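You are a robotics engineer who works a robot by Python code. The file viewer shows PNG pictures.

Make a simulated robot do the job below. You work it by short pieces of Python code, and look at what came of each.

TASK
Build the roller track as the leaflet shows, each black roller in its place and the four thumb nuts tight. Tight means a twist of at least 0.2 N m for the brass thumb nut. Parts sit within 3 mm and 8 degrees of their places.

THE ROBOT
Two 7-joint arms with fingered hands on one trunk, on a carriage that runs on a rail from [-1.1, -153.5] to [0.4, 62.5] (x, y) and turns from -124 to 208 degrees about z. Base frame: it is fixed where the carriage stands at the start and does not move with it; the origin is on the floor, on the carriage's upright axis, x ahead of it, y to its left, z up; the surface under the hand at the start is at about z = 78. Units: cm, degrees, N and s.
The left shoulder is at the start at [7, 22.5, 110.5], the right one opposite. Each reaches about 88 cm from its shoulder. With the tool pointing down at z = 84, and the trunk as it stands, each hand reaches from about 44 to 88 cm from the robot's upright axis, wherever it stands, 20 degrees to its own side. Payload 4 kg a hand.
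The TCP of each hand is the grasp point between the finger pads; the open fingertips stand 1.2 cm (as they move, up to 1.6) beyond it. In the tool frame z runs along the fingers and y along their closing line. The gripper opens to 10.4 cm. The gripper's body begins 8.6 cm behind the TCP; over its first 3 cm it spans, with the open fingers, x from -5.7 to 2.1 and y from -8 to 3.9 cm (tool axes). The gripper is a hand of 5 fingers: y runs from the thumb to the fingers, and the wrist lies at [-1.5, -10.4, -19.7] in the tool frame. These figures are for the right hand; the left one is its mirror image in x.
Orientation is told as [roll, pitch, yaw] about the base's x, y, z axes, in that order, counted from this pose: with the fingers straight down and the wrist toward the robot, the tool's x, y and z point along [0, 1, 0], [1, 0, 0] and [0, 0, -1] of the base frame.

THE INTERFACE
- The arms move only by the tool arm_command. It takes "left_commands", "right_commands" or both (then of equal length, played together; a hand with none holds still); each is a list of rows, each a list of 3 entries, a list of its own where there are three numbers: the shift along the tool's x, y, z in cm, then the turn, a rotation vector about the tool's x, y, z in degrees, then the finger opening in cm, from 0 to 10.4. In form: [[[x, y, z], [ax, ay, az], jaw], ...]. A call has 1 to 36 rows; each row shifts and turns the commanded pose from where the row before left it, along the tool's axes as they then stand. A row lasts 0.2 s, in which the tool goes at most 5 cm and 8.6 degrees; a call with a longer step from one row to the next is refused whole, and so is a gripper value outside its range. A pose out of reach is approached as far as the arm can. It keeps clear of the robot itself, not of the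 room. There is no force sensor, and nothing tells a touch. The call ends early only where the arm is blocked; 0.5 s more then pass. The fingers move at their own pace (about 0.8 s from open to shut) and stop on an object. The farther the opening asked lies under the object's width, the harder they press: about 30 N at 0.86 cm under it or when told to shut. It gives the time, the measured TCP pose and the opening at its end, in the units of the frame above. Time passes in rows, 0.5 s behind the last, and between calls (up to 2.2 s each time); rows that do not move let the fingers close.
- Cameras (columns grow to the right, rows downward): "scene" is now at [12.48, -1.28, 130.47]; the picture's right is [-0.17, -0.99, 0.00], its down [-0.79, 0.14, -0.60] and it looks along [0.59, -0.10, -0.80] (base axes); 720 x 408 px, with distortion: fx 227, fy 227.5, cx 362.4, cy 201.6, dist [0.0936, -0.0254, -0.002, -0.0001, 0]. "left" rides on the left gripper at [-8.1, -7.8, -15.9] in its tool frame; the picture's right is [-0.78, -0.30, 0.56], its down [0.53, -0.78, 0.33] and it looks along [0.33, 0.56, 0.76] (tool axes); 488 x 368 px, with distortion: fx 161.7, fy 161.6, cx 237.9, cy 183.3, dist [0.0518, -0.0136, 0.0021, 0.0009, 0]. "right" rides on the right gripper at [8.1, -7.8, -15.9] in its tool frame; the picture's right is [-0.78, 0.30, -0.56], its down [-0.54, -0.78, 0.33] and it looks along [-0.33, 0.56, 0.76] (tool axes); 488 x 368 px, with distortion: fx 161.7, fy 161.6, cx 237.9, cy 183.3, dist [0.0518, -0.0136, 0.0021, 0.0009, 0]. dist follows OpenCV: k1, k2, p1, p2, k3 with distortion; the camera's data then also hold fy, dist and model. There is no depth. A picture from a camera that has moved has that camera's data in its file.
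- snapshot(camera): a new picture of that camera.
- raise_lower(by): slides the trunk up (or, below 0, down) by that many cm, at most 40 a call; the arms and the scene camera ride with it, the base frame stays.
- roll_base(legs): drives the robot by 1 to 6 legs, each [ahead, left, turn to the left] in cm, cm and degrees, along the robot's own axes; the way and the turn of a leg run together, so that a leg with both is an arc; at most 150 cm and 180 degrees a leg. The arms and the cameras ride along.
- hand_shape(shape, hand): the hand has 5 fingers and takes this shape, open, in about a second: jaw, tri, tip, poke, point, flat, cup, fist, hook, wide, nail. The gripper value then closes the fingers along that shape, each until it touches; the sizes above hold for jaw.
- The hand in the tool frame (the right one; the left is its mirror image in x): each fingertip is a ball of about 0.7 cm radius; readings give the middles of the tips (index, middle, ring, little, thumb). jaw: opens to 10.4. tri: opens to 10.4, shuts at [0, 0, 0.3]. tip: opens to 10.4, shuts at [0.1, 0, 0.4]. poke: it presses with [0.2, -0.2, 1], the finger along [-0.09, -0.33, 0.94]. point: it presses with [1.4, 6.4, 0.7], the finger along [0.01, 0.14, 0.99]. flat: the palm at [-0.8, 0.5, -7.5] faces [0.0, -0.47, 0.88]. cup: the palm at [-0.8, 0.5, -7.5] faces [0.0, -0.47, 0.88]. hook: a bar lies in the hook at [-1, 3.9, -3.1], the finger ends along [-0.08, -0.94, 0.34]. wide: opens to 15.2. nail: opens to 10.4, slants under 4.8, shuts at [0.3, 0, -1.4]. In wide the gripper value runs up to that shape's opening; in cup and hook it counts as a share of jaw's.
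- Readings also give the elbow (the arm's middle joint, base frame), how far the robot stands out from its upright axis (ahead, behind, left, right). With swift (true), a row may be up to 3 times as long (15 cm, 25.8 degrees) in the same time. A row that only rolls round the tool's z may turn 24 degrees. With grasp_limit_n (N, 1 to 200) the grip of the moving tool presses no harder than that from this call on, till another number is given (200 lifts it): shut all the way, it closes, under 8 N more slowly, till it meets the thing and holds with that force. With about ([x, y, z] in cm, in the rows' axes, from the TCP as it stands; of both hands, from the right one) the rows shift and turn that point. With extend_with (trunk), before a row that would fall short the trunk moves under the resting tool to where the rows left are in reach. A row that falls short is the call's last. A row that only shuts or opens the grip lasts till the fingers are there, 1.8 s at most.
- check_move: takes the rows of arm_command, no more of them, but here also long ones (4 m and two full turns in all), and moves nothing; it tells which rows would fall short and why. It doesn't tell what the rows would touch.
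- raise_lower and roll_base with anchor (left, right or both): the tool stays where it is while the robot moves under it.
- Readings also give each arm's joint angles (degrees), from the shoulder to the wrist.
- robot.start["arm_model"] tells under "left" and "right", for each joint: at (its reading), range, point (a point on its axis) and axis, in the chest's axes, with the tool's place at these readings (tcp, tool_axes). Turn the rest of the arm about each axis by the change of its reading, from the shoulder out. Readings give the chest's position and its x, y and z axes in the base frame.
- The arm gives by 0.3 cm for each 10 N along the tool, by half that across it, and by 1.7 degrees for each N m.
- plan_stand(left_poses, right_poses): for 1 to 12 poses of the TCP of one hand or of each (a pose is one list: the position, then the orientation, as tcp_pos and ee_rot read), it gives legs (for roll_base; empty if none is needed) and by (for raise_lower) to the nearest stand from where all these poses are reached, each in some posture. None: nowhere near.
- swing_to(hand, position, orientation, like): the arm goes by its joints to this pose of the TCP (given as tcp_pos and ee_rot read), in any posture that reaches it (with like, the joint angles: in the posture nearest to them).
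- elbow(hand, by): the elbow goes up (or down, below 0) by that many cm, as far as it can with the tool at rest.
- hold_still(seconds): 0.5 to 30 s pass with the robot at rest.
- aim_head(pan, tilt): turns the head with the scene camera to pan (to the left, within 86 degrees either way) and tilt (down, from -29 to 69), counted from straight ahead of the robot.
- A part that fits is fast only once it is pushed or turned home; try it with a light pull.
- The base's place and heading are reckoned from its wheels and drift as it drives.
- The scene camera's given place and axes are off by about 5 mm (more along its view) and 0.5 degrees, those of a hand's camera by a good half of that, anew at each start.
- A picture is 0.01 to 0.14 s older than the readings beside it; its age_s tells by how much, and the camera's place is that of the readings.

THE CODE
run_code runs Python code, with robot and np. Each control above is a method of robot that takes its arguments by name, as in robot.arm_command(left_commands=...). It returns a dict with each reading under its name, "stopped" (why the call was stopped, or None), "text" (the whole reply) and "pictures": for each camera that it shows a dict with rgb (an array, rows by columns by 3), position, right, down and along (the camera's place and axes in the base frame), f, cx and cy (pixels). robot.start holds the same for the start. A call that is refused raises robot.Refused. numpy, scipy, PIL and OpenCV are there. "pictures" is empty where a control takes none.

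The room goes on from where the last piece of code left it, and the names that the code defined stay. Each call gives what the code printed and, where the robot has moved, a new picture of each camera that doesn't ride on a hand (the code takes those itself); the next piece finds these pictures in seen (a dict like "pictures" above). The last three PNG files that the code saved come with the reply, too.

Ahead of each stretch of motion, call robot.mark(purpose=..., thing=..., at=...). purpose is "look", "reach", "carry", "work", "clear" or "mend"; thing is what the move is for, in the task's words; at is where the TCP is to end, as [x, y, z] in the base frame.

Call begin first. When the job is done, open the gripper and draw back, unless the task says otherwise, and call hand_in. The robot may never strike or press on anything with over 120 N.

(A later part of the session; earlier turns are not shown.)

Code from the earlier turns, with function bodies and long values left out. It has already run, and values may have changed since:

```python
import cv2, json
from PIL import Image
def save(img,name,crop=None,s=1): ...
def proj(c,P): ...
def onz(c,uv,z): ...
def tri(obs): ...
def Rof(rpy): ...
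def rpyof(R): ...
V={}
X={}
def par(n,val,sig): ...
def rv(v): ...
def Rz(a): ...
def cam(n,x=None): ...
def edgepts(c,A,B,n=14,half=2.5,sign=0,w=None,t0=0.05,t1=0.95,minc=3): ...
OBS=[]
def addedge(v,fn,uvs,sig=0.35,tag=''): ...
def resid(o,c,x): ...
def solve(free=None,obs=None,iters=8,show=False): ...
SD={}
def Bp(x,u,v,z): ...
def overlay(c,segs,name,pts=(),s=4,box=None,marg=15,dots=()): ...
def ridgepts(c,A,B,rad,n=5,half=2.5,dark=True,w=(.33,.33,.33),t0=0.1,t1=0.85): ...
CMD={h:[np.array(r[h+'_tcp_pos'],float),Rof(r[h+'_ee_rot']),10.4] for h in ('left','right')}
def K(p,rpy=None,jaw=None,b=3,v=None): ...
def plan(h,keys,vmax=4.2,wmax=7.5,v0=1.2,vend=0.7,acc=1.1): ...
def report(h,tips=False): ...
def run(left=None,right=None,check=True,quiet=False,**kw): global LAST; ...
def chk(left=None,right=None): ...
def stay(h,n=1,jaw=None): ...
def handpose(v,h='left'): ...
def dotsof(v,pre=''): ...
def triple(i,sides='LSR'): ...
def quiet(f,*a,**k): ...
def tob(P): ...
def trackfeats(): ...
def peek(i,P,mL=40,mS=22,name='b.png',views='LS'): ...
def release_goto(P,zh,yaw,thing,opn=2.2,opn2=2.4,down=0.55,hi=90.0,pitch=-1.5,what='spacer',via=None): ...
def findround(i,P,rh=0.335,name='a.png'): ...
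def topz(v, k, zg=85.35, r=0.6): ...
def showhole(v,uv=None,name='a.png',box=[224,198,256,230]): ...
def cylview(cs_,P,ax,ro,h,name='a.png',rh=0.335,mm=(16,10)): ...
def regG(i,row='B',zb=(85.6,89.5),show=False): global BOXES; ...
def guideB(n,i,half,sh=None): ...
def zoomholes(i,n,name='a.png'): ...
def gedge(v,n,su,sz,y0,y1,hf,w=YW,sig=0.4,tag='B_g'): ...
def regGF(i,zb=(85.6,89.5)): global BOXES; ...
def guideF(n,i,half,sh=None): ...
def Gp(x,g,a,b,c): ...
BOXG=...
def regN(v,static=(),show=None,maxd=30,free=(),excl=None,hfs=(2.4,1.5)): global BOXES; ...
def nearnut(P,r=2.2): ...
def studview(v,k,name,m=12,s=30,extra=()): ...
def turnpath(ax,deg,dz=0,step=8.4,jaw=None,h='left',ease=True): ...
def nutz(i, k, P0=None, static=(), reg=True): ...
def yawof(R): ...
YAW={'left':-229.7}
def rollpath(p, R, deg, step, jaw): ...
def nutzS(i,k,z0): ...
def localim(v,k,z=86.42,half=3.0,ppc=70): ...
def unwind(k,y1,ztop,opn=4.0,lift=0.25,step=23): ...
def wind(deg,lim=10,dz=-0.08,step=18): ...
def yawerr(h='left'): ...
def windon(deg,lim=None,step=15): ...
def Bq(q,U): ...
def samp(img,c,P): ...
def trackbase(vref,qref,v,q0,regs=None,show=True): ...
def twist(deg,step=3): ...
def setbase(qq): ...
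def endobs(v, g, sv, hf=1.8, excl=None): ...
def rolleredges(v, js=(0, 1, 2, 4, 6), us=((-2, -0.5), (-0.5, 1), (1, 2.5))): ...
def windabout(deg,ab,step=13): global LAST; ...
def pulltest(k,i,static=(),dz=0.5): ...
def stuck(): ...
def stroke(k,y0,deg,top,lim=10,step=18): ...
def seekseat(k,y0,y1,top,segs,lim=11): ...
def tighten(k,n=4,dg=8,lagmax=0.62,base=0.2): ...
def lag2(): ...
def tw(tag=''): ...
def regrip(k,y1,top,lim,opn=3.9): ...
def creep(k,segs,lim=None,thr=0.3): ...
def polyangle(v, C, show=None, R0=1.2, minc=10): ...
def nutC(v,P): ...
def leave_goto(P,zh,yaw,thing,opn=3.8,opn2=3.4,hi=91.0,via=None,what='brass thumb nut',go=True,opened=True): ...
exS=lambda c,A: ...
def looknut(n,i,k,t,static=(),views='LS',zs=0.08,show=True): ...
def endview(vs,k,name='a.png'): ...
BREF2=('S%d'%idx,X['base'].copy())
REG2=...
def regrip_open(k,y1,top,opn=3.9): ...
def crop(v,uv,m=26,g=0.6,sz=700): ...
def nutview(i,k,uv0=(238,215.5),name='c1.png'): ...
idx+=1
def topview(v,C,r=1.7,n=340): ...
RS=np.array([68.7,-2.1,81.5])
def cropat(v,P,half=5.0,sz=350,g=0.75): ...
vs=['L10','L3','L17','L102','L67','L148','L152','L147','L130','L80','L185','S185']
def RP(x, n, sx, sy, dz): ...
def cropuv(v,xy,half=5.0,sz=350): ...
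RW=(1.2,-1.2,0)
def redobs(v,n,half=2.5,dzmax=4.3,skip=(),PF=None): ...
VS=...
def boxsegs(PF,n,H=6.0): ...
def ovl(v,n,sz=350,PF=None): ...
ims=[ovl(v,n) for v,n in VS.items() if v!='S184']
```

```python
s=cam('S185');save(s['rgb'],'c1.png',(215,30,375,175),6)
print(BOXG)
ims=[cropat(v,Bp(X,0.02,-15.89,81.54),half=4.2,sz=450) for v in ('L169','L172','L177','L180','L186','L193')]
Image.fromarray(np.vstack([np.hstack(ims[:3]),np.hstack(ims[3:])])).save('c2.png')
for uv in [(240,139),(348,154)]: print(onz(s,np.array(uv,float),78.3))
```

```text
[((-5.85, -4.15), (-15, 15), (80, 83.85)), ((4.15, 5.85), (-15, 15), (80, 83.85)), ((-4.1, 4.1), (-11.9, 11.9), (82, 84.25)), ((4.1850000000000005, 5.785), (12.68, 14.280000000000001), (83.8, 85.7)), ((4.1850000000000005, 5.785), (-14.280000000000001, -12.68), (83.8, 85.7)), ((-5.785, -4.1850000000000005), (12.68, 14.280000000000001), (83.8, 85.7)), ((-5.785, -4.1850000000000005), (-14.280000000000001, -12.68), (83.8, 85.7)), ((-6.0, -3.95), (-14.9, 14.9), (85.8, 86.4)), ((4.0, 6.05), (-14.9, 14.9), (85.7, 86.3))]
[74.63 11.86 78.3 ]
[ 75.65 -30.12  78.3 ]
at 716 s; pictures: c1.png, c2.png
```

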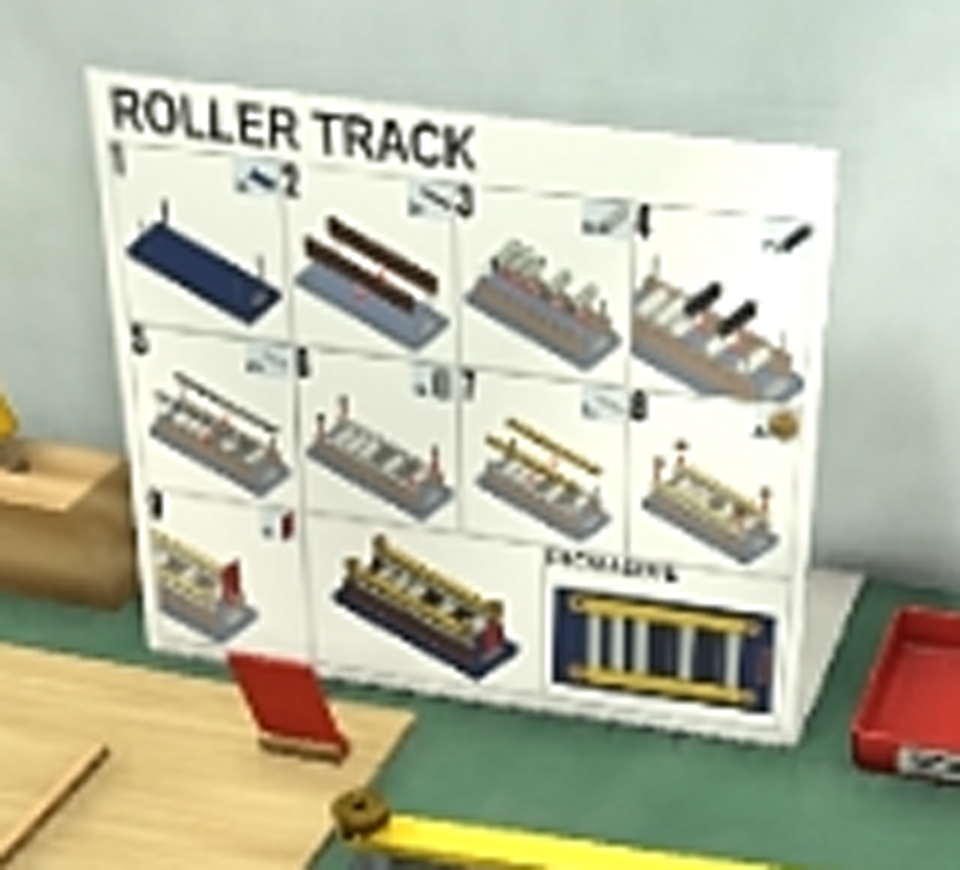

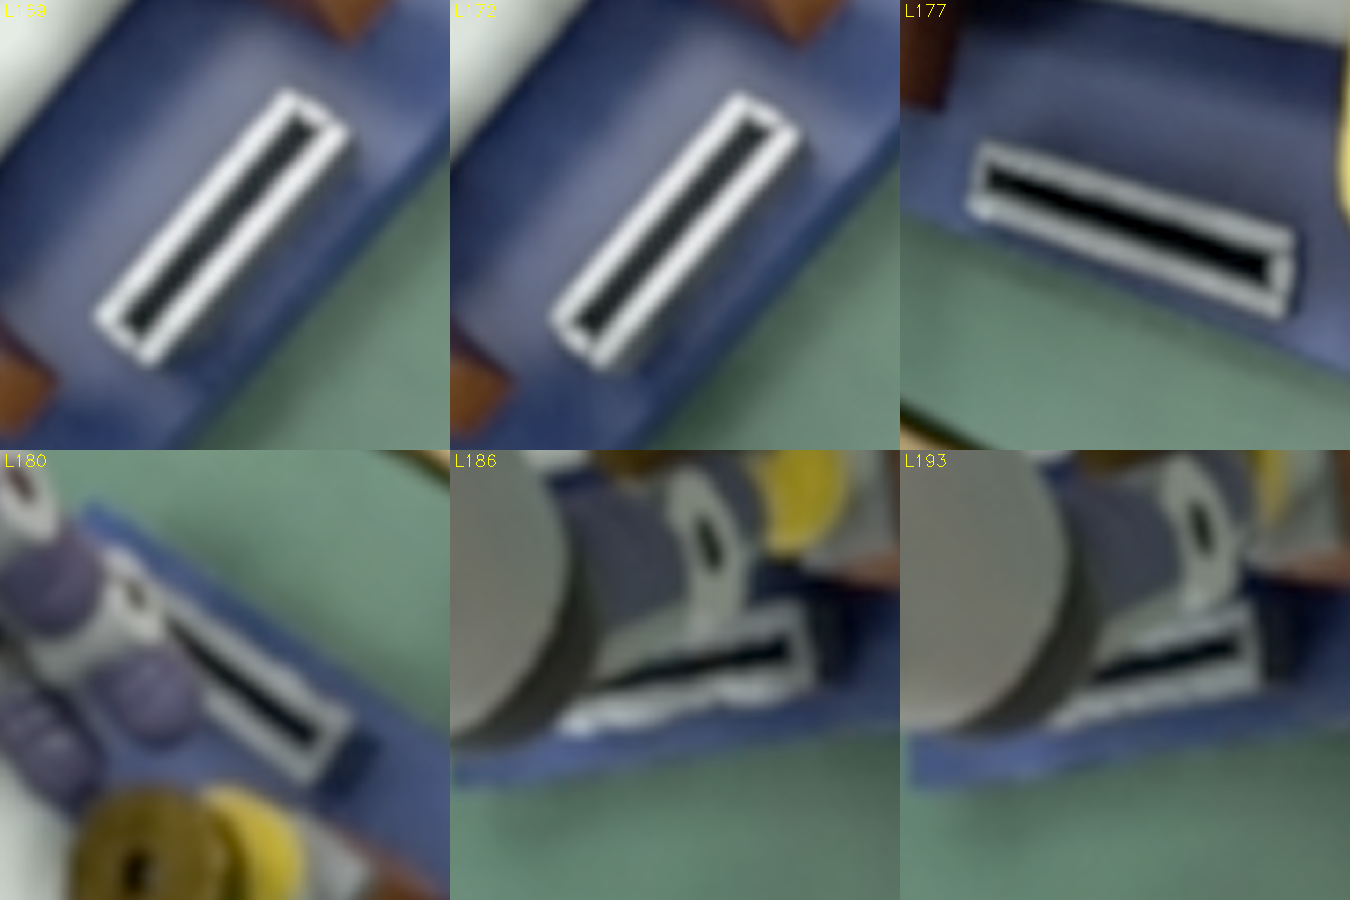

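```python
p0=CMD['left'][0].copy();top=RP(X,'red',0,0,0);print(top)
T=np.array([top[0]+0.1,top[1]+0.05,87.4])
ks=[K([p0[0],p0[1],89.8],b=0.5,v=2.0),K([57.3,-38.5,91.5],b=2.0),K(T+[-0.5,-1.8,3.0],[0,0,-0.5],2.4,b=2.5),K(T)]
ps=plan('left',ks,v0=0.7,vend=0.5);t=chk(ps)
# the carry that follows
Sk=Bp(X,0.02,-15.89,81.54);print(Sk)
t2=chk(ps[::2]+[(T+[0,0,-3.3],Rof([0,0,0]),0),(T+[0,0,8],Rof([0,0,0]),0),(np.array([60,-22,96.]),Rof([0,0,-45]),0),(Sk+[0,0,12],Rof([0,0,-88]),0),(Sk+[0,0,3.5],Rof([0,0,-88]),0)])
if 'every row is in reach' in t and 'every row is in reach' in t2:
    robot.mark(purpose='reach',thing='red end stop',at=[68.0,-2.1,84.1])
    run(ps);YAW['left']=0
    idx+=1;triple(idx,'LS')
    for hf in (3,1.8):
        redobs('L%d'%idx,'red',hf)
    Image.fromarray(np.hstack([cropat('L%d'%idx,RS+[0,0,2],6,600),ovl('L%d'%idx,'red',600)])).save('c1.png')
```

```text
[67.97 -2.06 85.11]
14 rows: every row is in reach
left fingertips at the last pose, as now bent (base frame): [[70.1, -2.8, 86.7], [70.1, -1.0, 86.7], [67.1, 0.6, 92.8], [66.9, 1.7, 93.4], [65.2, -1.9, 86.8]]
[ 51.4  -43.86  81.54]
12 rows: every row is in reach
left fingertips at the last pose, as now bent (base frame): [[50.6, -46.4, 84.6], [52.3, -46.3, 84.6], [53.8, -43.2, 90.6], [54.9, -43.0, 91.2], [51.2, -41.5, 84.6]]
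left t 719.6 pos [67.56 -1.99 87.06] rpy [-0.3  0.3  0.2] w 2.59 | err [-0.51  0.02 -0.34] [-0.3  0.3  0.7] | q [103, 56, -120, 63, 104, -40, 3] chest [-0.45, -51.4, 110.51]
at 720 s; pictures: scene, c1.png
```

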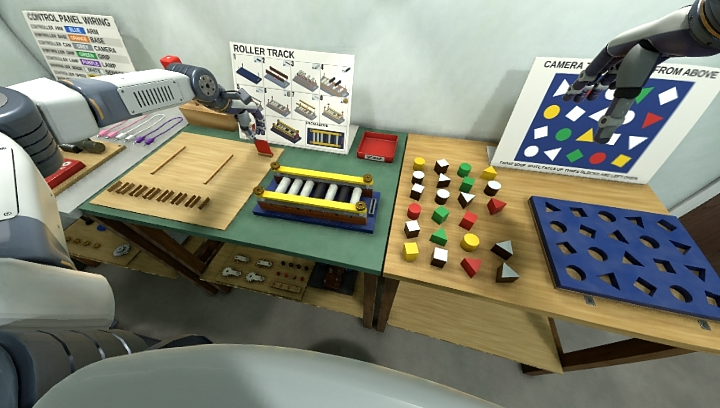

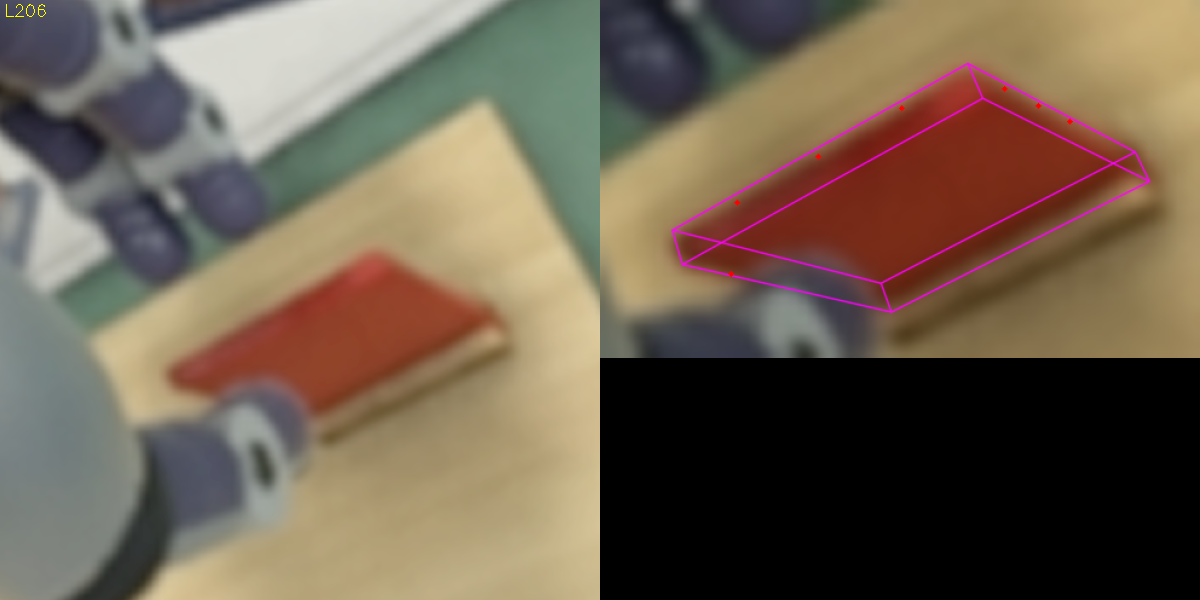

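```python
v='L%d'%idx
redobs('S%d'%idx,'red',1.5,skip=('top',))
solve(free=['red','rdim','redA','redB','v_'+v,'v_L184','v_L185'],obs=[o for o in OBS if o[5].startswith('red_')],show=True)
p_,R_=handpose(v);top=RP(X,'red',0,0,0);e=p_-CMD['left'][0];print(p_,e,top)
G=np.array([top[0],top[1],84.1])-np.array([0.8*e[0],e[1],0.8*e[2]]);Rg=rv([0.2,-0.2,-0.6])@Rof([0,0,float(X['red'][2])])
run(plan('left',[K(G+[0,0,2.3],Rg,2.2,b=0.6),K(G)],vmax=1.3,vend=0.45),quiet=True);report('left',True)
idx+=1;triple(idx,'LS');v='L%d'%idx;p_,R_=handpose(v);print('top in hand',R_.T@(top-p_))
Image.fromarray(np.hstack([cropat(v,RS+[0,0,2],6,600),ovl(v,'red',600)])).save('c1.png')
```

```text
rms 0.62 n 109
rdim [ 2.41  0.24 85.11] [0.01 0.02 0.02]
redA [67.9  -1.93 -0.18 -0.19] [0.04 0.02 0.35 0.41]
redB [68.02 -2.07 -2.36  0.79] [0.05 0.01 0.4  0.65]
red [68.02 -2.07 -1.37 -0.66] [0.12 0.05 0.72 1.07]
[67.65 -1.95 87.11] [-0.42  0.06 -0.29] [67.95 -2.07 85.11]
left t 720.7 pos [67.96 -2.11 84.17] rpy [ 0.  -0.2 -1.6] w 2.14 | err [-0.32  0.02 -0.16] [-0.21  0.    0.37] | q [98, 56, -118, 61, 105, -36, 0] chest [-0.44, -51.4, 110.51] 
  tips [[-0.78, 1.72, 0.48], [0.93, 1.91, 0.37], [2.53, -0.74, -5.61], [3.58, -0.85, -6.23], [-0.06, -2.0, 0.21]]
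top in hand [ 0.04  0.03 -0.97]
at 721 s; pictures: scene, c1.png
```

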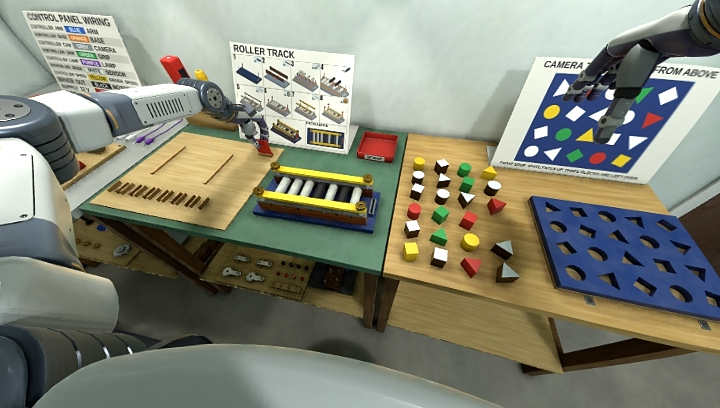

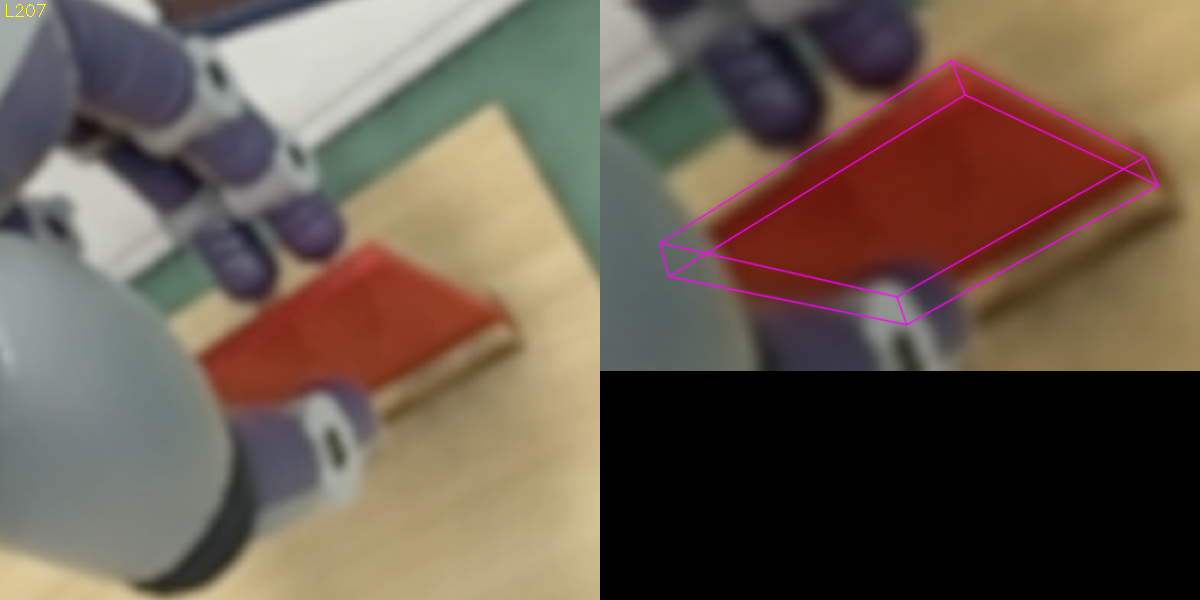

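```python
run(stay('left',1,0.0),grasp_limit_n=18,quiet=True);report('left',True)
idx+=1;triple(idx,'LS');v='L%d'%idx;p_,R_=handpose(v);print('top in hand',R_.T@(top-p_))
Image.fromarray(np.hstack([cropat(v,RS+[0,0,2],6,600),ovl(v,'red',600)])).save('c1.png')
```

```text
left t 722.5 pos [68.   -2.03 83.93] rpy [ 0.  -0.2 -1.6] w 0.27 | err [-0.28  0.1  -0.4 ] [-0.21  0.    0.37] | q [98, 56, -118, 61, 105, -36, 0] chest [-0.44, -51.4, 110.51] 
  tips [[-0.72, 0.67, 0.4], [0.94, 0.55, 0.26], [2.45, -0.71, -6.09], [3.62, -0.75, -6.68], [-0.03, -0.75, 0.15]]
top in hand [-0.04 -0.02 -1.17]
at 722 s; pictures: scene, c1.png
```

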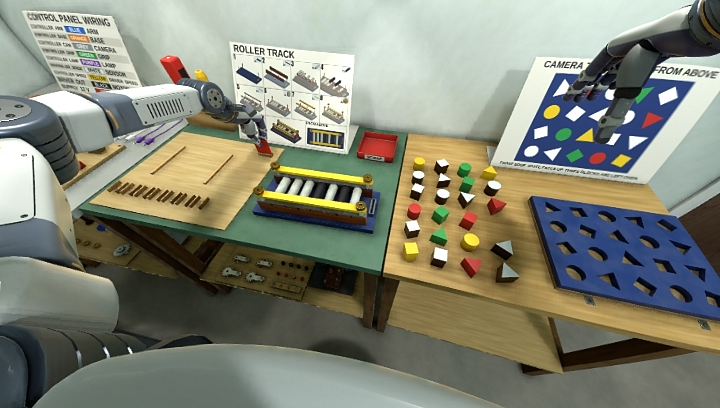

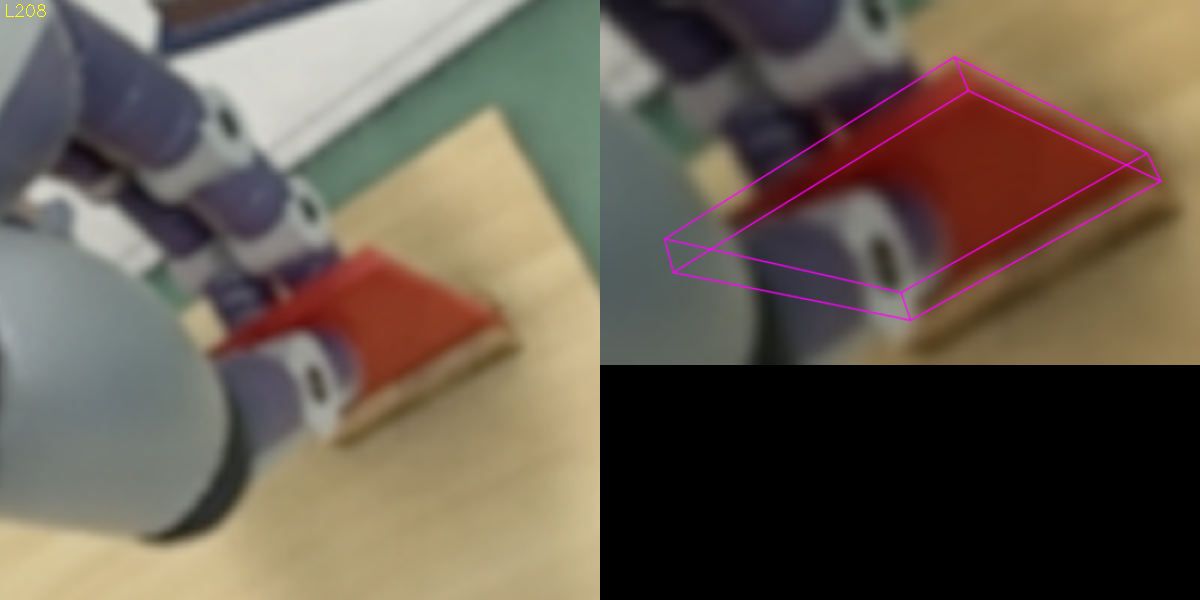

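```python
Sk=Bp(X,0.02,-15.89,81.54)
robot.mark(purpose='carry',thing='red end stop',at=[51.4,-43.9,85.2])
p0,R_=CMD['left'][0].copy(),CMD['left'][1]
run(plan('left',[K(p0+[0,0,4.0])],vmax=1.1,v0=0.5,vend=0.8),quiet=True);report('left',True)
idx+=1;triple(idx,'LS');v='L%d'%idx
# plate in the hand: position of the top's middle and a turn, in tool axes
par('rh',[0,0,-1.15,0,0,0],[0.25,0.2,0.2,5,4,3])
def mkPF(v):
    p,R=handpose(v)
    def PF(x,n,sx,sy,dz):
        r=x[n];d=x['rdim'];return p+R@(r[:3]+rv(r[3:])@np.array([sy*d[0],sx*d[1],dz]))
    return PF
PF=mkPF(v)
Image.fromarray(np.hstack([cropat(v,PF(X,'rh',0,0,3),5,450),ovl(v,'rh',450,PF),ovl('S%d'%idx,'rh',450,PF)])).save('c1.png')
```

```text
left t 723.8 pos [67.78 -2.08 87.99] rpy [ 0.  -0.2 -1.6] w 0.22 | err [-0.5   0.05 -0.34] [-0.21  0.    0.37] | q [102, 57, -117, 63, 103, -41, 1] chest [-0.45, -51.39, 110.51] 
  tips [[-0.72, 0.67, 0.4], [0.94, 0.55, 0.26], [2.54, -0.44, -6.51], [3.65, -0.58, -6.99], [-0.03, -0.75, 0.15]]
at 724 s; pictures: scene, c1.png
```

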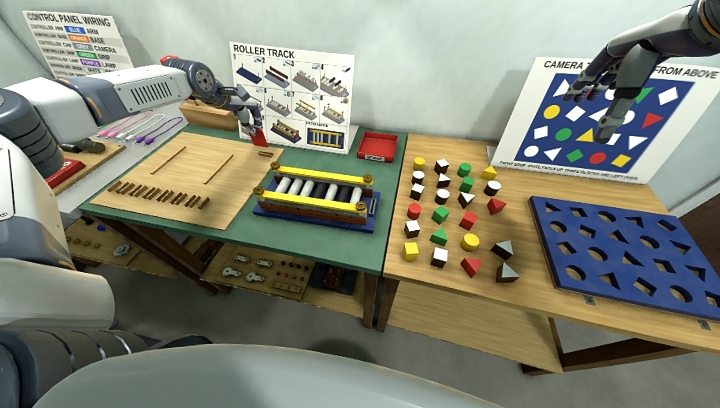

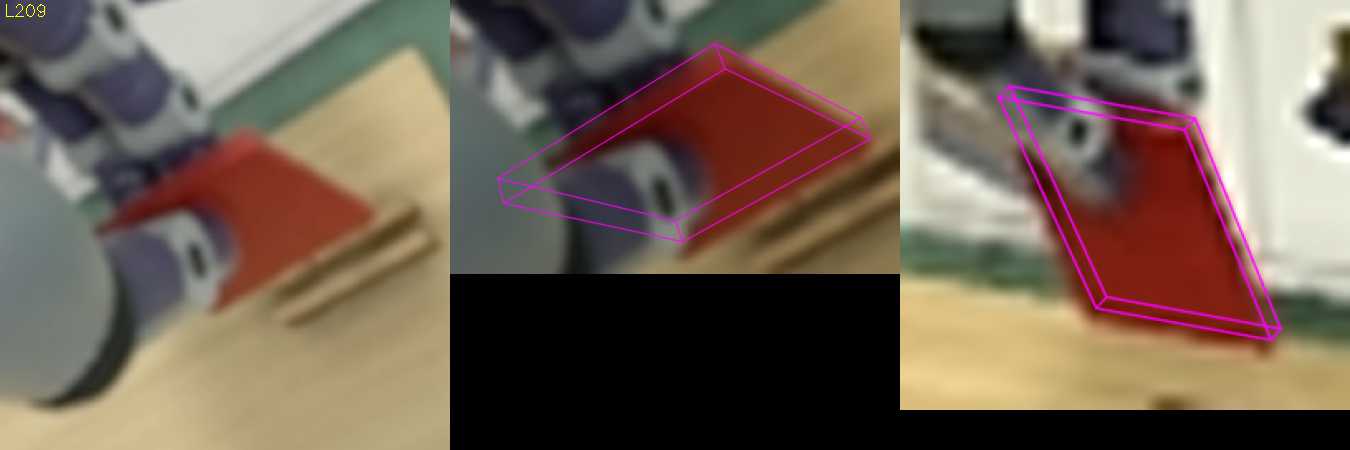

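```python
par('rH',[6.3],[0.12])
def mkPF2(v):
    # pose rides with the registered hand of picture v
    p0_,R0_=V[v]['hand'];c0=np.array(V[v]['c']['position'])
    def PF(x,n,sx,sy,dz):
        dv=x['v_'+v];Q=rv(dv[3:]);p=c0+dv[:3]+Q@(p0_-c0);R=Q@R0_
        r=x[n];d=x['rdim'];dz=x['rH'][0]*dz/6.0;return p+R@(r[:3]+rv(r[3:])@np.array([sy*d[0],sx*d[1],dz]))
    return PF
def plateobs(v,PF,n,spec,half=2.0):
    c=cam(v);OBS[:]=[o for o in OBS if not(o[0]==v and o[5].startswith('red_'))]
    for nm,a,b,m in spec:
        fn=(lambda a,b:lambda x:(PF(x,n,*a),PF(x,n,*b)))(a,b)
        addedge(v,fn,edgepts(c,*fn(X),n=m,half=half,w=RW,t0=0,t1=1,minc=12),0.3,'red_'+nm)
SPL=[('top',(1,-0.95,0),(1,-0.55,0),2),('v',(1,-1,0.4),(1,-1,5.6),4),('bot',(-1,-0.9,6),(-1,0.85,6),5)]
SPS=[('vr',(1,-1,1.0),(1,-1,5.6),4),('vl',(-1,1,2.4),(-1,1,5.6),3),('bot',(-1,-0.85,6),(-1,0.85,6),4)]
PF=mkPF2(v);s='S%d'%idx
for hf in (2.5,1.5):
    plateobs(v,PF,'rh',SPL,hf);plateobs(s,PF,'rh',SPS,hf)
    solve(free=['rh','rH','v_'+v,'v_'+s],obs=[o for o in OBS if o[0] in (v,s) and o[5].startswith('red_')],show=True)
p_,R_=handpose(v);print('bottom middle in hand',R_.T@(PF(X,'rh',0,0,6)-p_),X['v_'+v],X['v_'+s])
Image.fromarray(np.hstack([ovl(v,'rh',650,PF),ovl(s,'rh',650,PF)])).save('c1.png')
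```

```text
rms 0.32 n 22
rh [-0.02 -0.06 -1.16  1.44  1.87 -2.07] [0.07 0.08 0.15 0.6  0.76 0.81]
rH [6.29] [0.11]
rms 0.3 n 22
rh [-0.01 -0.07 -1.16  1.41  1.67 -1.91] [0.07 0.08 0.15 0.6  0.76 0.8 ]
rH [6.29] [0.11]
bottom middle in hand [ 0.17 -0.22  5.12] [-0.05  0.03 -0.02  0.   -0.    0.  ] [ 0.   -0.   -0.   -0.01  0.01 -0.01]
at 724 s; pictures: c1.png
```

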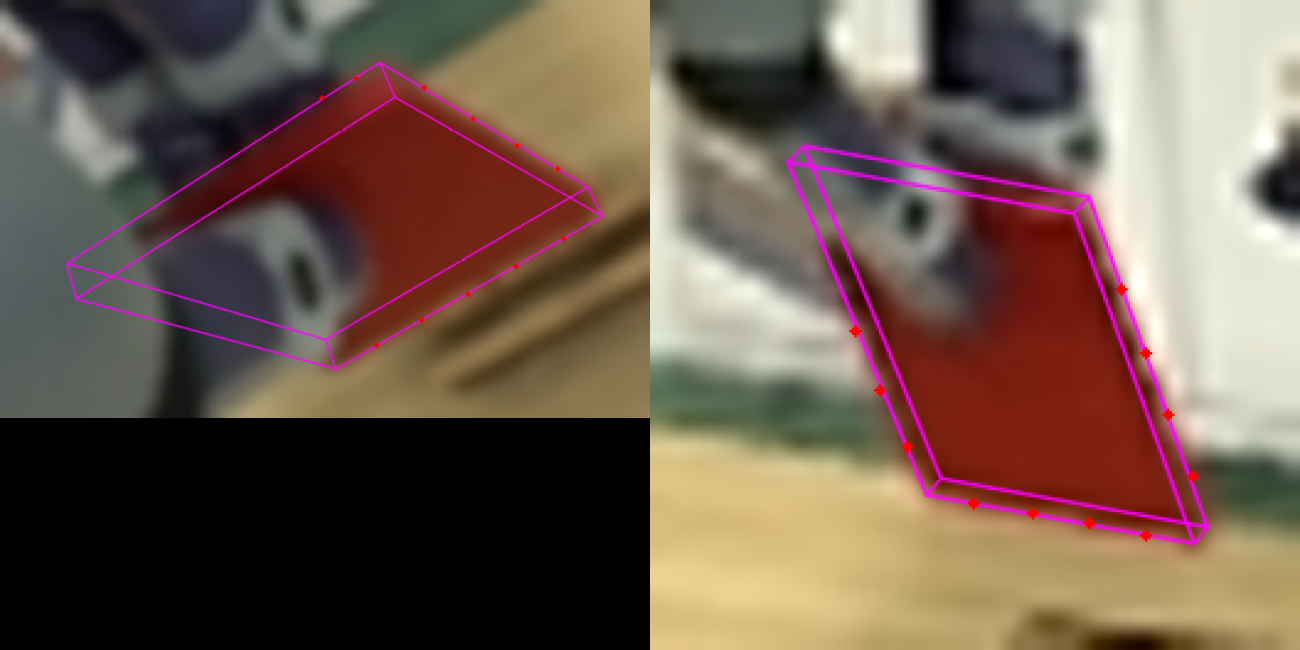

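```python
def hand_for_plate(B,yaw):
    r=X['rh'];Rp=Rof([0,0,yaw]);Rh=Rp@rv(r[3:]).T;t=r[:3]+rv(r[3:])@np.array([0,0,X['rH'][0]]);return B-Rh@t,Rh
yawS=float(X['base'][2])-90
T,Rh=hand_for_plate(Sk+[0,0,1.6],yawS);Rg=rv([0.25,-0.05,-0.35])@Rh;T=T-np.array([-0.05,-0.05,-0.15]);print(T,rpyof(Rg))
p0=CMD['left'][0].copy()
ks=[K([67.3,-3.5,95.5],[0,0,-5],b=4),K(np.r_[T[:2]+[0.4,1.0],95.8],Rg,b=3.5),K(T+[0,0,2],b=1),K(T)]
ps=plan('left',ks,v0=0.9,vend=0.45);t=chk(ps);print(np.round([x[0] for x in ps],1))
assert 'every row is in reach' in t
run(ps);YAW['left']=yawS
idx+=1;triple(idx,'LSR');v='L%d'%idx;s='S%d'%idx;PF=mkPF2(v)
Image.fromarray(np.hstack([cropat(v,Sk+[0,0,2.5],6,650),cropat(s,Sk+[0,0,3.5],6,650)])).save('c1.png')
```

```text
[ 51.43 -43.91  88.42] [ -1.6   -1.19 -90.34]
18 rows: every row is in reach
left fingertips at the last pose, as now bent (base frame): [[50.7, -44.7, 88.0], [52.3, -44.6, 88.1], [54.1, -43.4, 94.8], [55.3, -43.2, 95.2], [51.4, -43.2, 88.2]]
[[ 68.1  -2.4  89.7]
 [ 67.8  -2.8  92. ]
 [ 67.   -4.4  94.7]
 [ 65.9  -7.1  95.5]
 [ 64.6 -10.5  95.6]
 [ 63.2 -13.8  95.6]
 [ 61.9 -17.2  95.6]
 [ 60.6 -20.5  95.6]
 [ 59.3 -23.9  95.7]
 [ 58.  -27.3  95.7]
 [ 56.7 -30.6  95.7]
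 [ 55.3 -34.   95.7]
 [ 54.  -37.3  95.8]
 [ 52.7 -40.6  95.7]
 [ 51.8 -43.   94.2]
 [ 51.5 -43.7  91.3]
 [ 51.4 -43.9  89.4]
 [ 51.4 -43.9  88.4]]
left t 728.0 pos [ 51.45 -43.92  88.52] rpy [ -1.7  -1.7 -89.8] w 0.08 | err [ 0.02 -0.01  0.1 ] [-0.51  0.1   0.54] | q [97, 39, -104, 95, 124, -52, -47] chest [-0.44, -51.38, 110.49]
at 728 s; pictures: scene, c1.png
```

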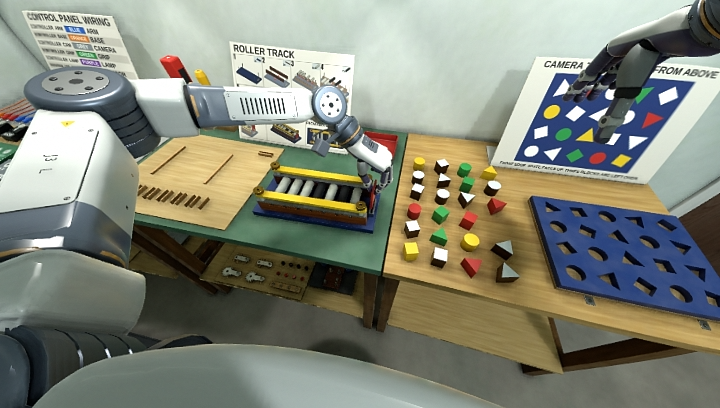

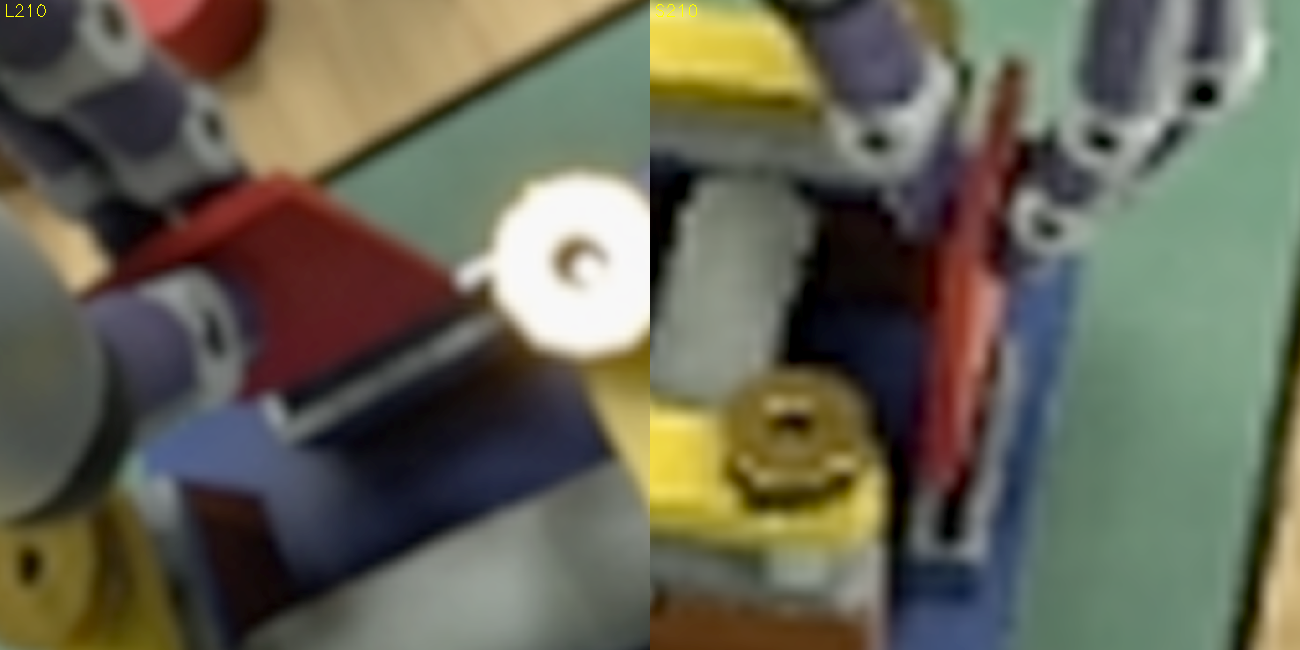

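```python
qq=trackbase(*BREF2,s,X['base'],regs=REG2)
def platepoly(c,PF):
    pts=np.array([PF(X,'rh',a,b,h) for a in (1,-1) for b in (1,-1) for h in (0,6)]);return cv2.convexHull(proj(c,pts).astype(np.float32))
exP=lambda c,A:cv2.pointPolygonTest(platepoly(c,PF),tuple(float(a) for a in proj(c,A)),True)>-3
regN(v,(),excl=exP,show='c2.png')
Sq=lambda x,a,b,z=0:Bp(x,x['sock'][0]+a,x['sock'][1]+b,x['sock'][2]+z)
def socksegs():
    o=[]
    for a,b in ((2.5,0.3),(2.88,0.68)):
        o+=[(Sq(X,-a,b),Sq(X,a,b)),(Sq(X,-a,-b),Sq(X,a,-b)),(Sq(X,a,-b),Sq(X,a,b)),(Sq(X,-a,-b),Sq(X,-a,b))]
    return o
def ovl2(vn,PF,sz=460,half=5.0,zc=2.5,g=0.75):
    c=dict(cam(vn));c['rgb']=(255*(c['rgb']/255.)**g).astype(np.uint8);Pc=Sk+[0,0,zc];uv=proj(c,Pc);m=int(c['f']*half/((Pc-c['position'])@c['along']))
    box=[max(0,int(uv[0])-m),max(0,int(uv[1])-m),int(uv[0])+m,int(uv[1])+m]
    im=overlay(c,boxsegs(PF,'rh')+socksegs(),None,s=max(2,sz//(2*m)+1),box=box,dots=list(dotsof(vn,'red_'))+list(dotsof(vn,'B_sock')))
    f=sz/max(im.shape[:2]);im=cv2.resize(im,None,fx=f,fy=f,interpolation=cv2.INTER_AREA);o=np.zeros((sz,sz,3),np.uint8);o[:im.shape[0],:im.shape[1]]=im[:sz,:sz];return o
Image.fromarray(np.hstack([ovl2(vn,PF) for vn in (v,s,'R%d'%idx)])).save('c1.png')
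print(tob(PF(X,'rh',0,0,6))-[0.02,-15.89,81.54])
```

```text
S210 base [ 50.84 -27.98   1.85] shift [0.07 0.04 0.1 ] rms [0.22 0.14 0.17 0.15 0.16 0.14 0.13 0.2  0.25]
L210 reg n 23 med 0.3 [ 0.01  0.03  0.09  0.01 -0.05 -0.02] [0.03 0.07 0.03] []
[ 0.21 -0.02  1.88]
at 728 s; pictures: c2.png, c1.png
```

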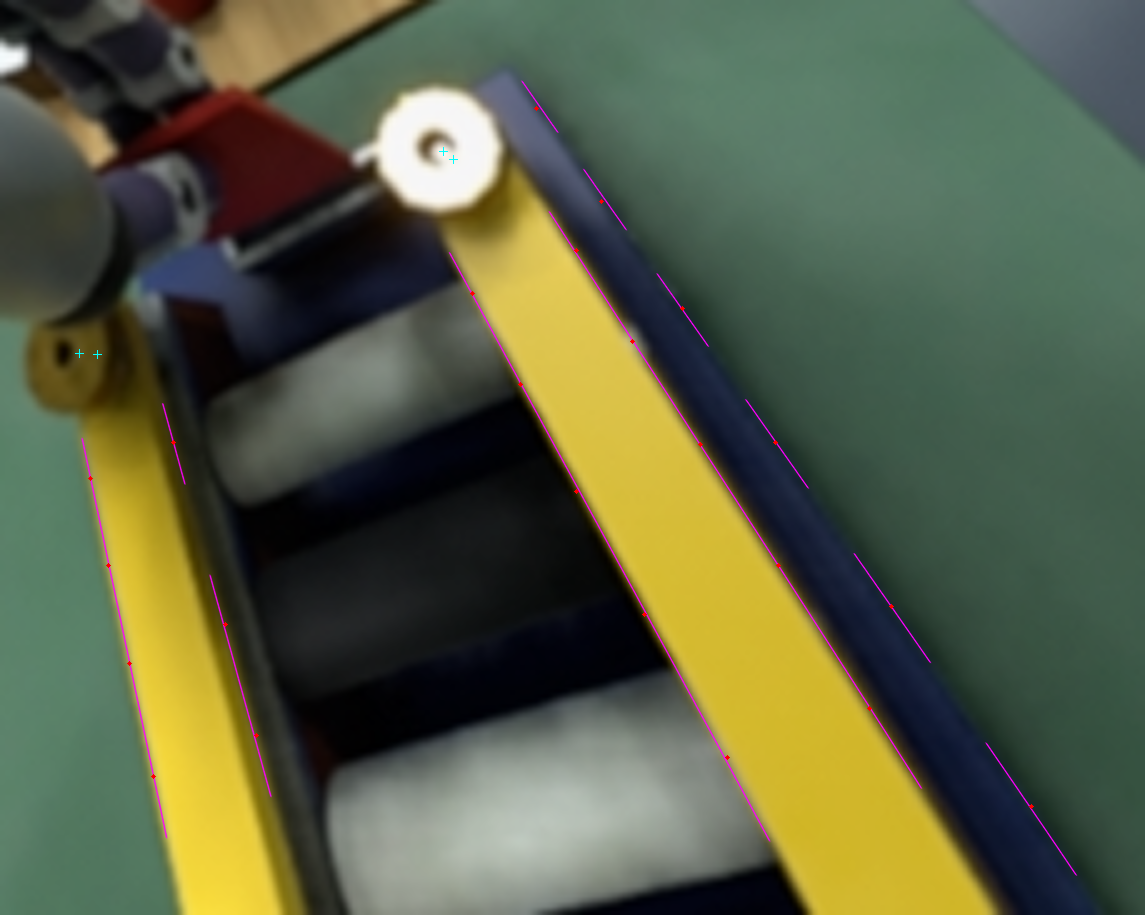

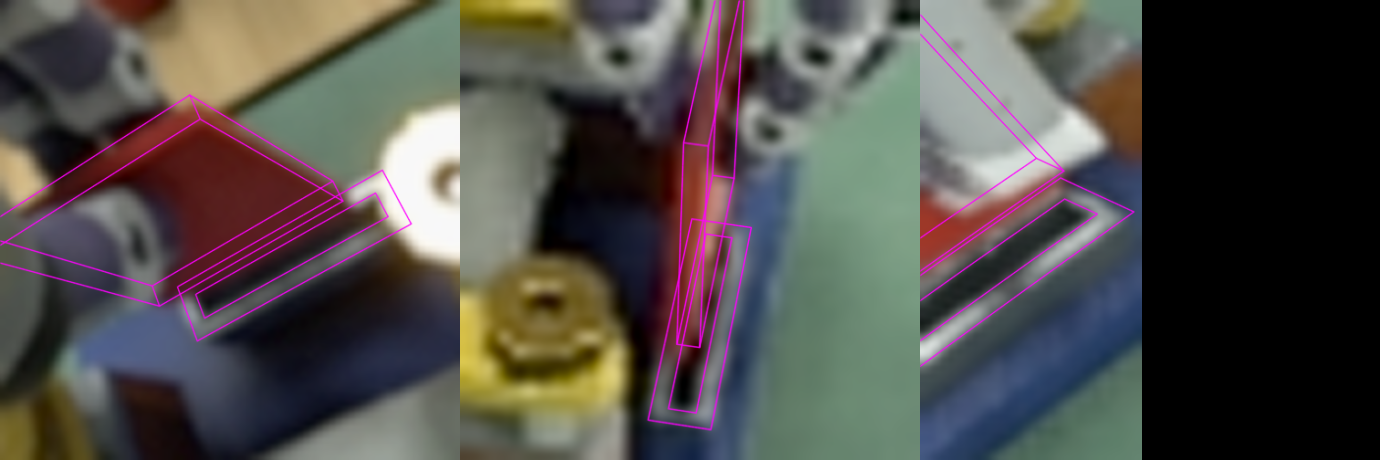

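```python
rh0=X['rh'].copy()
SPS2=[('vl',(-1,-1,0.6),(-1,-1,5.6),5),('botr',(1,-0.9,6),(1,0.3,6),3),('end',(-0.5,-1,6),(0.5,-1,6),1)]
SPR=[('bot',(1,0.0,6),(1,0.85,6),3)]
def ridgeobs(vn,a,b,n,tag,half=1.6,wd=0.18,dark=False,sig=0.25):
    c=cam(vn);fn=(lambda a,b:lambda x:(Sq(x,*a),Sq(x,*b)))(a,b);addedge(vn,fn,ridgepts(c,*fn(X),wd,n=n,half=half,dark=dark,t0=0,t1=1),sig,'B_sock'+tag)
def platefit(i,prior,useR=True,SPLx=None,SPSx=None,nearend=True,sg=(0.08,0.1,0.15,2.5,1.2,1.2),name='c1.png'):
    v,s,r='L%d'%i,'S%d'%i,'R%d'%i;PF=mkPF2(v);par('rh',prior,sg)
    exP=lambda c,A:cv2.pointPolygonTest(platepoly(c,PF),tuple(float(a) for a in proj(c,A)),True)>-3
    regN(v,(),excl=exP);vs=[v,s]+([r] if useR else [])
    for hf in (2.2,1.4):
        plateobs(v,PF,'rh',SPLx or SPL,hf);plateobs(s,PF,'rh',SPSx or SPS2,hf)
        if useR: plateobs(r,PF,'rh',SPR,hf)
        OBS[:]=[o for o in OBS if not(o[0] in vs and o[5].startswith('B_sock'))]
        ridgeobs(v,(-1.6,0.49),(2.4,0.49),4,'1');ridgeobs(v,(2.69,-0.05),(2.69,0.4),1,'e',wd=0.12)
        ridgeobs(s,(-2.5,-0.49),(1.5,-0.49),4,'-1')
        if nearend: ridgeobs(s,(-2.69,-0.25),(-2.69,0.25),1,'e',wd=0.12)
        if useR: ridgeobs(r,(-0.5,-0.49),(2.3,-0.49),3,'-1');ridgeobs(r,(2.69,-0.25),(2.69,0.25),1,'e',wd=0.12)
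        ob=[o for o in OBS if o[0] in vs and (o[5].startswith('red_') or o[5].startswith('B_'))]
        quiet(solve,free=['rh']+['v_'+a for a in vs],obs=ob)
    print('rh',X['rh'],SD['rh'])
    for a in vs: print(a,X['v_'+a][:3],{o[5]:np.round(resid(o,cam(a),X),1).tolist() for o in ob if o[0]==a and (o[5].startswith('red_') or o[5].startswith('B_sock'))})
    S0=np.array([0.02,-15.89,81.54]);n_,f_=tob(PF(X,'rh',0,-1,6))-S0,tob(PF(X,'rh',0,1,6))-S0;t_=tob(PF(X,'rh',0,0,0))-S0
    print('near end',n_,'far end',f_,'mid',(n_+f_)/2,'top mid',t_,'hand exec',handpose(v)[0]-CMD['left'][0])
    Image.fromarray(np.hstack([ovl2(a,PF,sz=600 if len(vs)==2 else 460) for a in vs])).save(name)
    return n_,f_,t_
n_,f_,t_=platefit(idx,rh0)
```

```text
L210 reg n 23 med 0.31 [ 0.01  0.03  0.09  0.01 -0.05 -0.02] [0.03 0.07 0.03] []
rh [-0.1  -0.14 -1.19  2.89  1.01 -0.56] [0.04 0.04 0.06 0.39 0.59 0.71]
L210 [0.01 0.02 0.1 ] {'red_top': [-0.2, 0.3], 'red_v': [-0.0, 0.0, 0.0, -0.0], 'red_bot': [-0.2, -0.1, 0.0, 0.3], 'B_sock1': [-0.0, -0.0, -0.0, -0.1], 'B_socke': [0.4]}
S210 [0.01 0.   0.01] {'red_vl': [0.1, 0.0, 0.1, 0.3, 0.3], 'red_botr': [0.6, 0.6, 0.5], 'red_end': [0.6], 'B_sock-1': [-0.2, -0.1, 0.1, 0.1], 'B_socke': [0.4]}
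R210 [ 0.02 -0.   -0.  ] {'red_bot': [-0.4], 'B_sock-1': [0.0, 0.1, 0.0], 'B_socke': [-0.0]}
near end [-2.36  0.24  1.95] far end [2.45 0.14 1.89] mid [0.04 0.19 1.92] top mid [0.11 0.06 8.21] hand exec [ 0.15 -0.07  0.14]
at 728 s; pictures: c1.png
```

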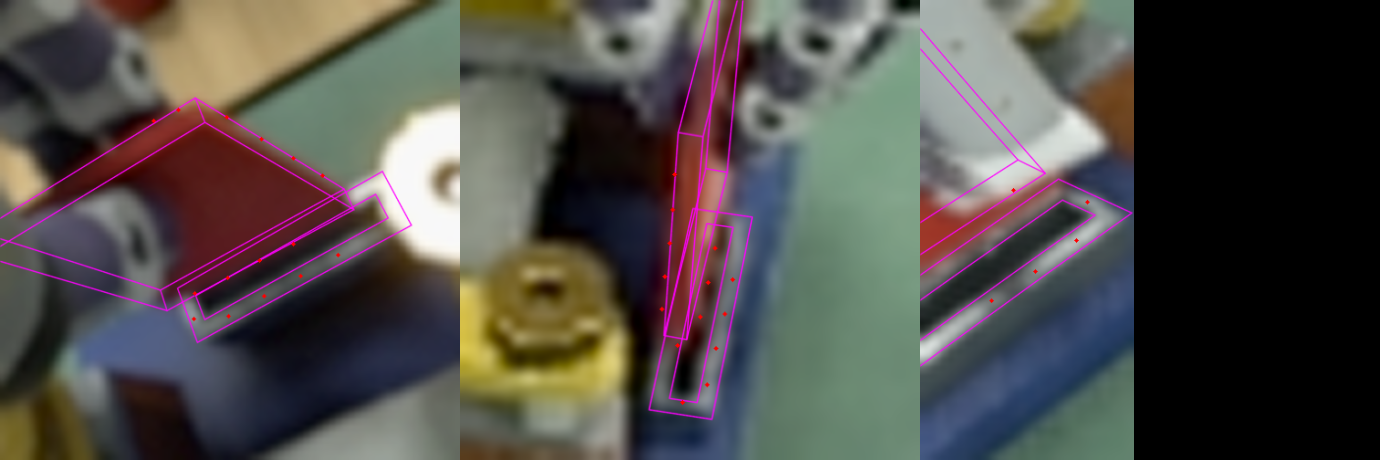

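```python
def moveplate(d,rot=(0,0,0),n=None,PF=None,i=None):
    # shift the plate's lower edge by d (base axes) and turn it about the edge's middle
    p0,R0=CMD['left'][0].copy(),CMD['left'][1];r=X['rh'];t=r[:3]+rv(r[3:])@np.array([0,0,X['rH'][0]]);B=p0+R0@t;d=np.array(d,float)
    n=n or max(1,int(np.ceil(abs(d[2])/0.45)));ps=[]
    for j in range(1,n+1):
        f=min(1,j/max(1,min(2,n)));R1=rv(np.array(rot)*f)@R0;ps.append((B+np.r_[d[:2]*f,d[2]*j/n]-R1@t,R1,0))
    run(ps,quiet=True);report('left',True)
moveplate([-0.03,-0.13,-1.35],rot=(-0.5,0,0.7))
idx+=1;triple(idx,'LSR');rh1=X['rh'].copy()
n_,f_,t_=platefit(idx,rh1,sg=(0.06,0.08,0.08,1.5,0.8,0.8))
```

```text
left t 728.8 pos [ 51.38 -44.    87.06] rpy [ -1.6  -1.6 -89.2] w 0.08 | err [-0.02 -0.01 -0.01] [0.09 0.   0.44] | q [95, 39, -104, 96, 122, -50, -47] chest [-0.45, -51.4, 110.49] 
  tips [[-0.76, 0.57, 0.47], [0.85, 0.59, 0.34], [2.55, -0.37, -6.56], [3.65, -0.58, -6.99], [-0.02, -0.9, 0.2]]
L211 reg n 22 med 0.64 [-0.08  0.01 -0.02 -0.   -0.03  0.03] [0.03 0.07 0.03] []
rh [-0.11 -0.11 -1.22  2.97  0.85 -0.11] [0.03 0.04 0.06 0.57 0.54 0.66]
L211 [-0.08 -0.02 -0.01] {'red_top': [-0.1, 0.4], 'red_v': [-0.1, 0.0, 0.0, 0.1], 'B_sock1': [-0.8, 0.1], 'B_socke': [1.1]}
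S211 [0.01 0.01 0.01] {'red_vl': [0.2, 0.1, 0.1, 0.2, 0.4], 'red_botr': [0.6, 0.4, 0.3], 'red_end': [0.5], 'B_sock-1': [0.0, 0.0], 'B_socke': [0.3]}
R211 [-0.17  0.03 -0.02] {'red_bot': [-0.4, 0.2], 'B_sock-1': [0.2, -0.0, -0.0], 'B_socke': [0.3]}
near end [-2.45  0.15  0.57] far end [2.36 0.07 0.51] mid [-0.05  0.11  0.54] top mid [ 0.03 -0.04  6.83] hand exec [ 0.11 -0.06  0.08]
at 729 s; pictures: scene, c1.png
```

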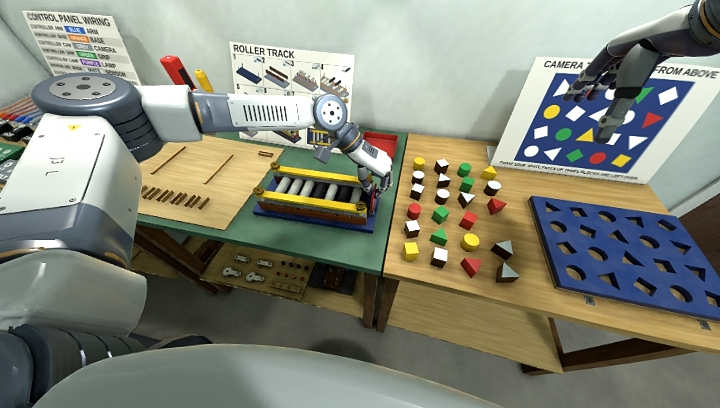

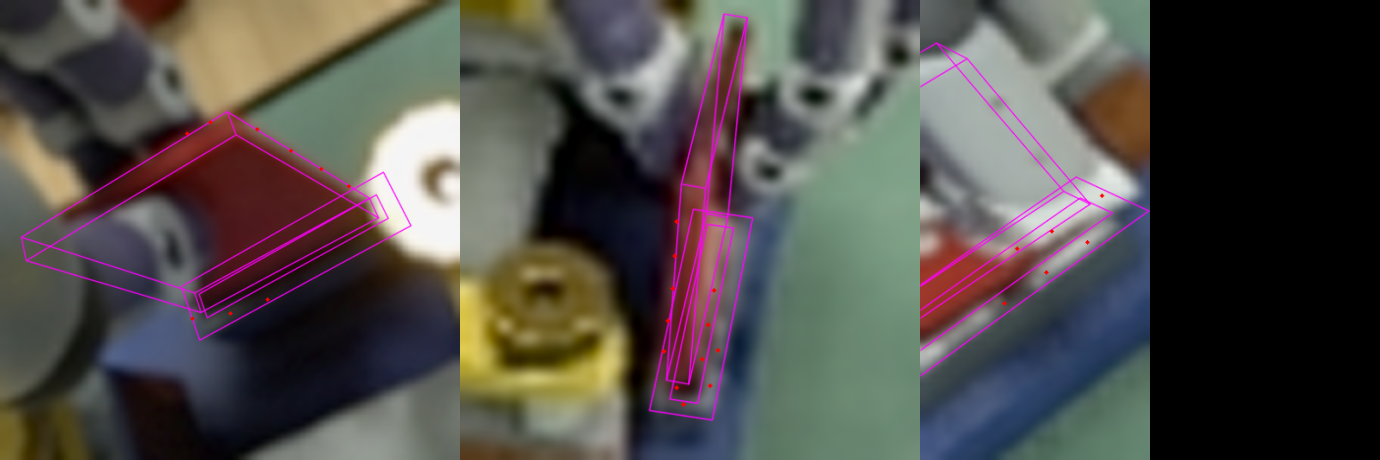

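```python
moveplate([0.03,-0.07,-1.0],rot=(-0.3,0,0.3),n=3)
idx+=1;triple(idx,'LSR');rh2=X['rh'].copy()
n_,f_,t_=platefit(idx,rh2,useR=False,SPLx=SPL[:2],SPSx=[('vl',(-1,-1,0.6),(-1,-1,5.0),5)],sg=(0.06,0.08,0.15,1.5,0.8,0.8))
```

```text
left t 729.7 pos [ 51.43 -44.15  86.86] rpy [ -1.3  -2.6 -88.6] w 0.1 | err [-0.   -0.12  0.79] [-0.6  -0.31  0.75] | q [95, 40, -104, 96, 122, -49, -47] chest [-0.58, -51.39, 110.29] 
  tips [[-0.76, 0.57, 0.47], [0.88, 0.59, 0.27], [2.55, -0.37, -6.56], [3.65, -0.58, -6.99], [-0.02, -0.9, 0.2]]
L212 reg n 20 med 0.65 [ 0.06  0.1   0.02  0.   -0.06  0.01] [0.03 0.07 0.03] []
rh [-0.11 -0.1  -1.31  5.82  1.45  0.02] [0.04 0.05 0.08 0.84 0.57 0.76]
L212 [0.06 0.04 0.03] {'red_top': [-0.2, 0.3], 'red_v': [-0.1, -0.0, 0.0, 0.2], 'B_sock1': [-0.6, -0.3, 0.1, 0.4]}
S212 [ 0.01 -0.    0.01] {'red_vl': [-0.1, -0.1, 0.0, 0.2, 0.2], 'B_sock-1': [0.3, 0.4, -0.6, -1.2], 'B_socke': [-0.1]}
near end [-2.39  0.08  0.51] far end [2.43 0.03 0.53] mid [0.02 0.05 0.52] top mid [-0.01 -0.3   6.8 ] hand exec [ 0.05 -0.29  0.96]
at 730 s; pictures: scene, c1.png
```

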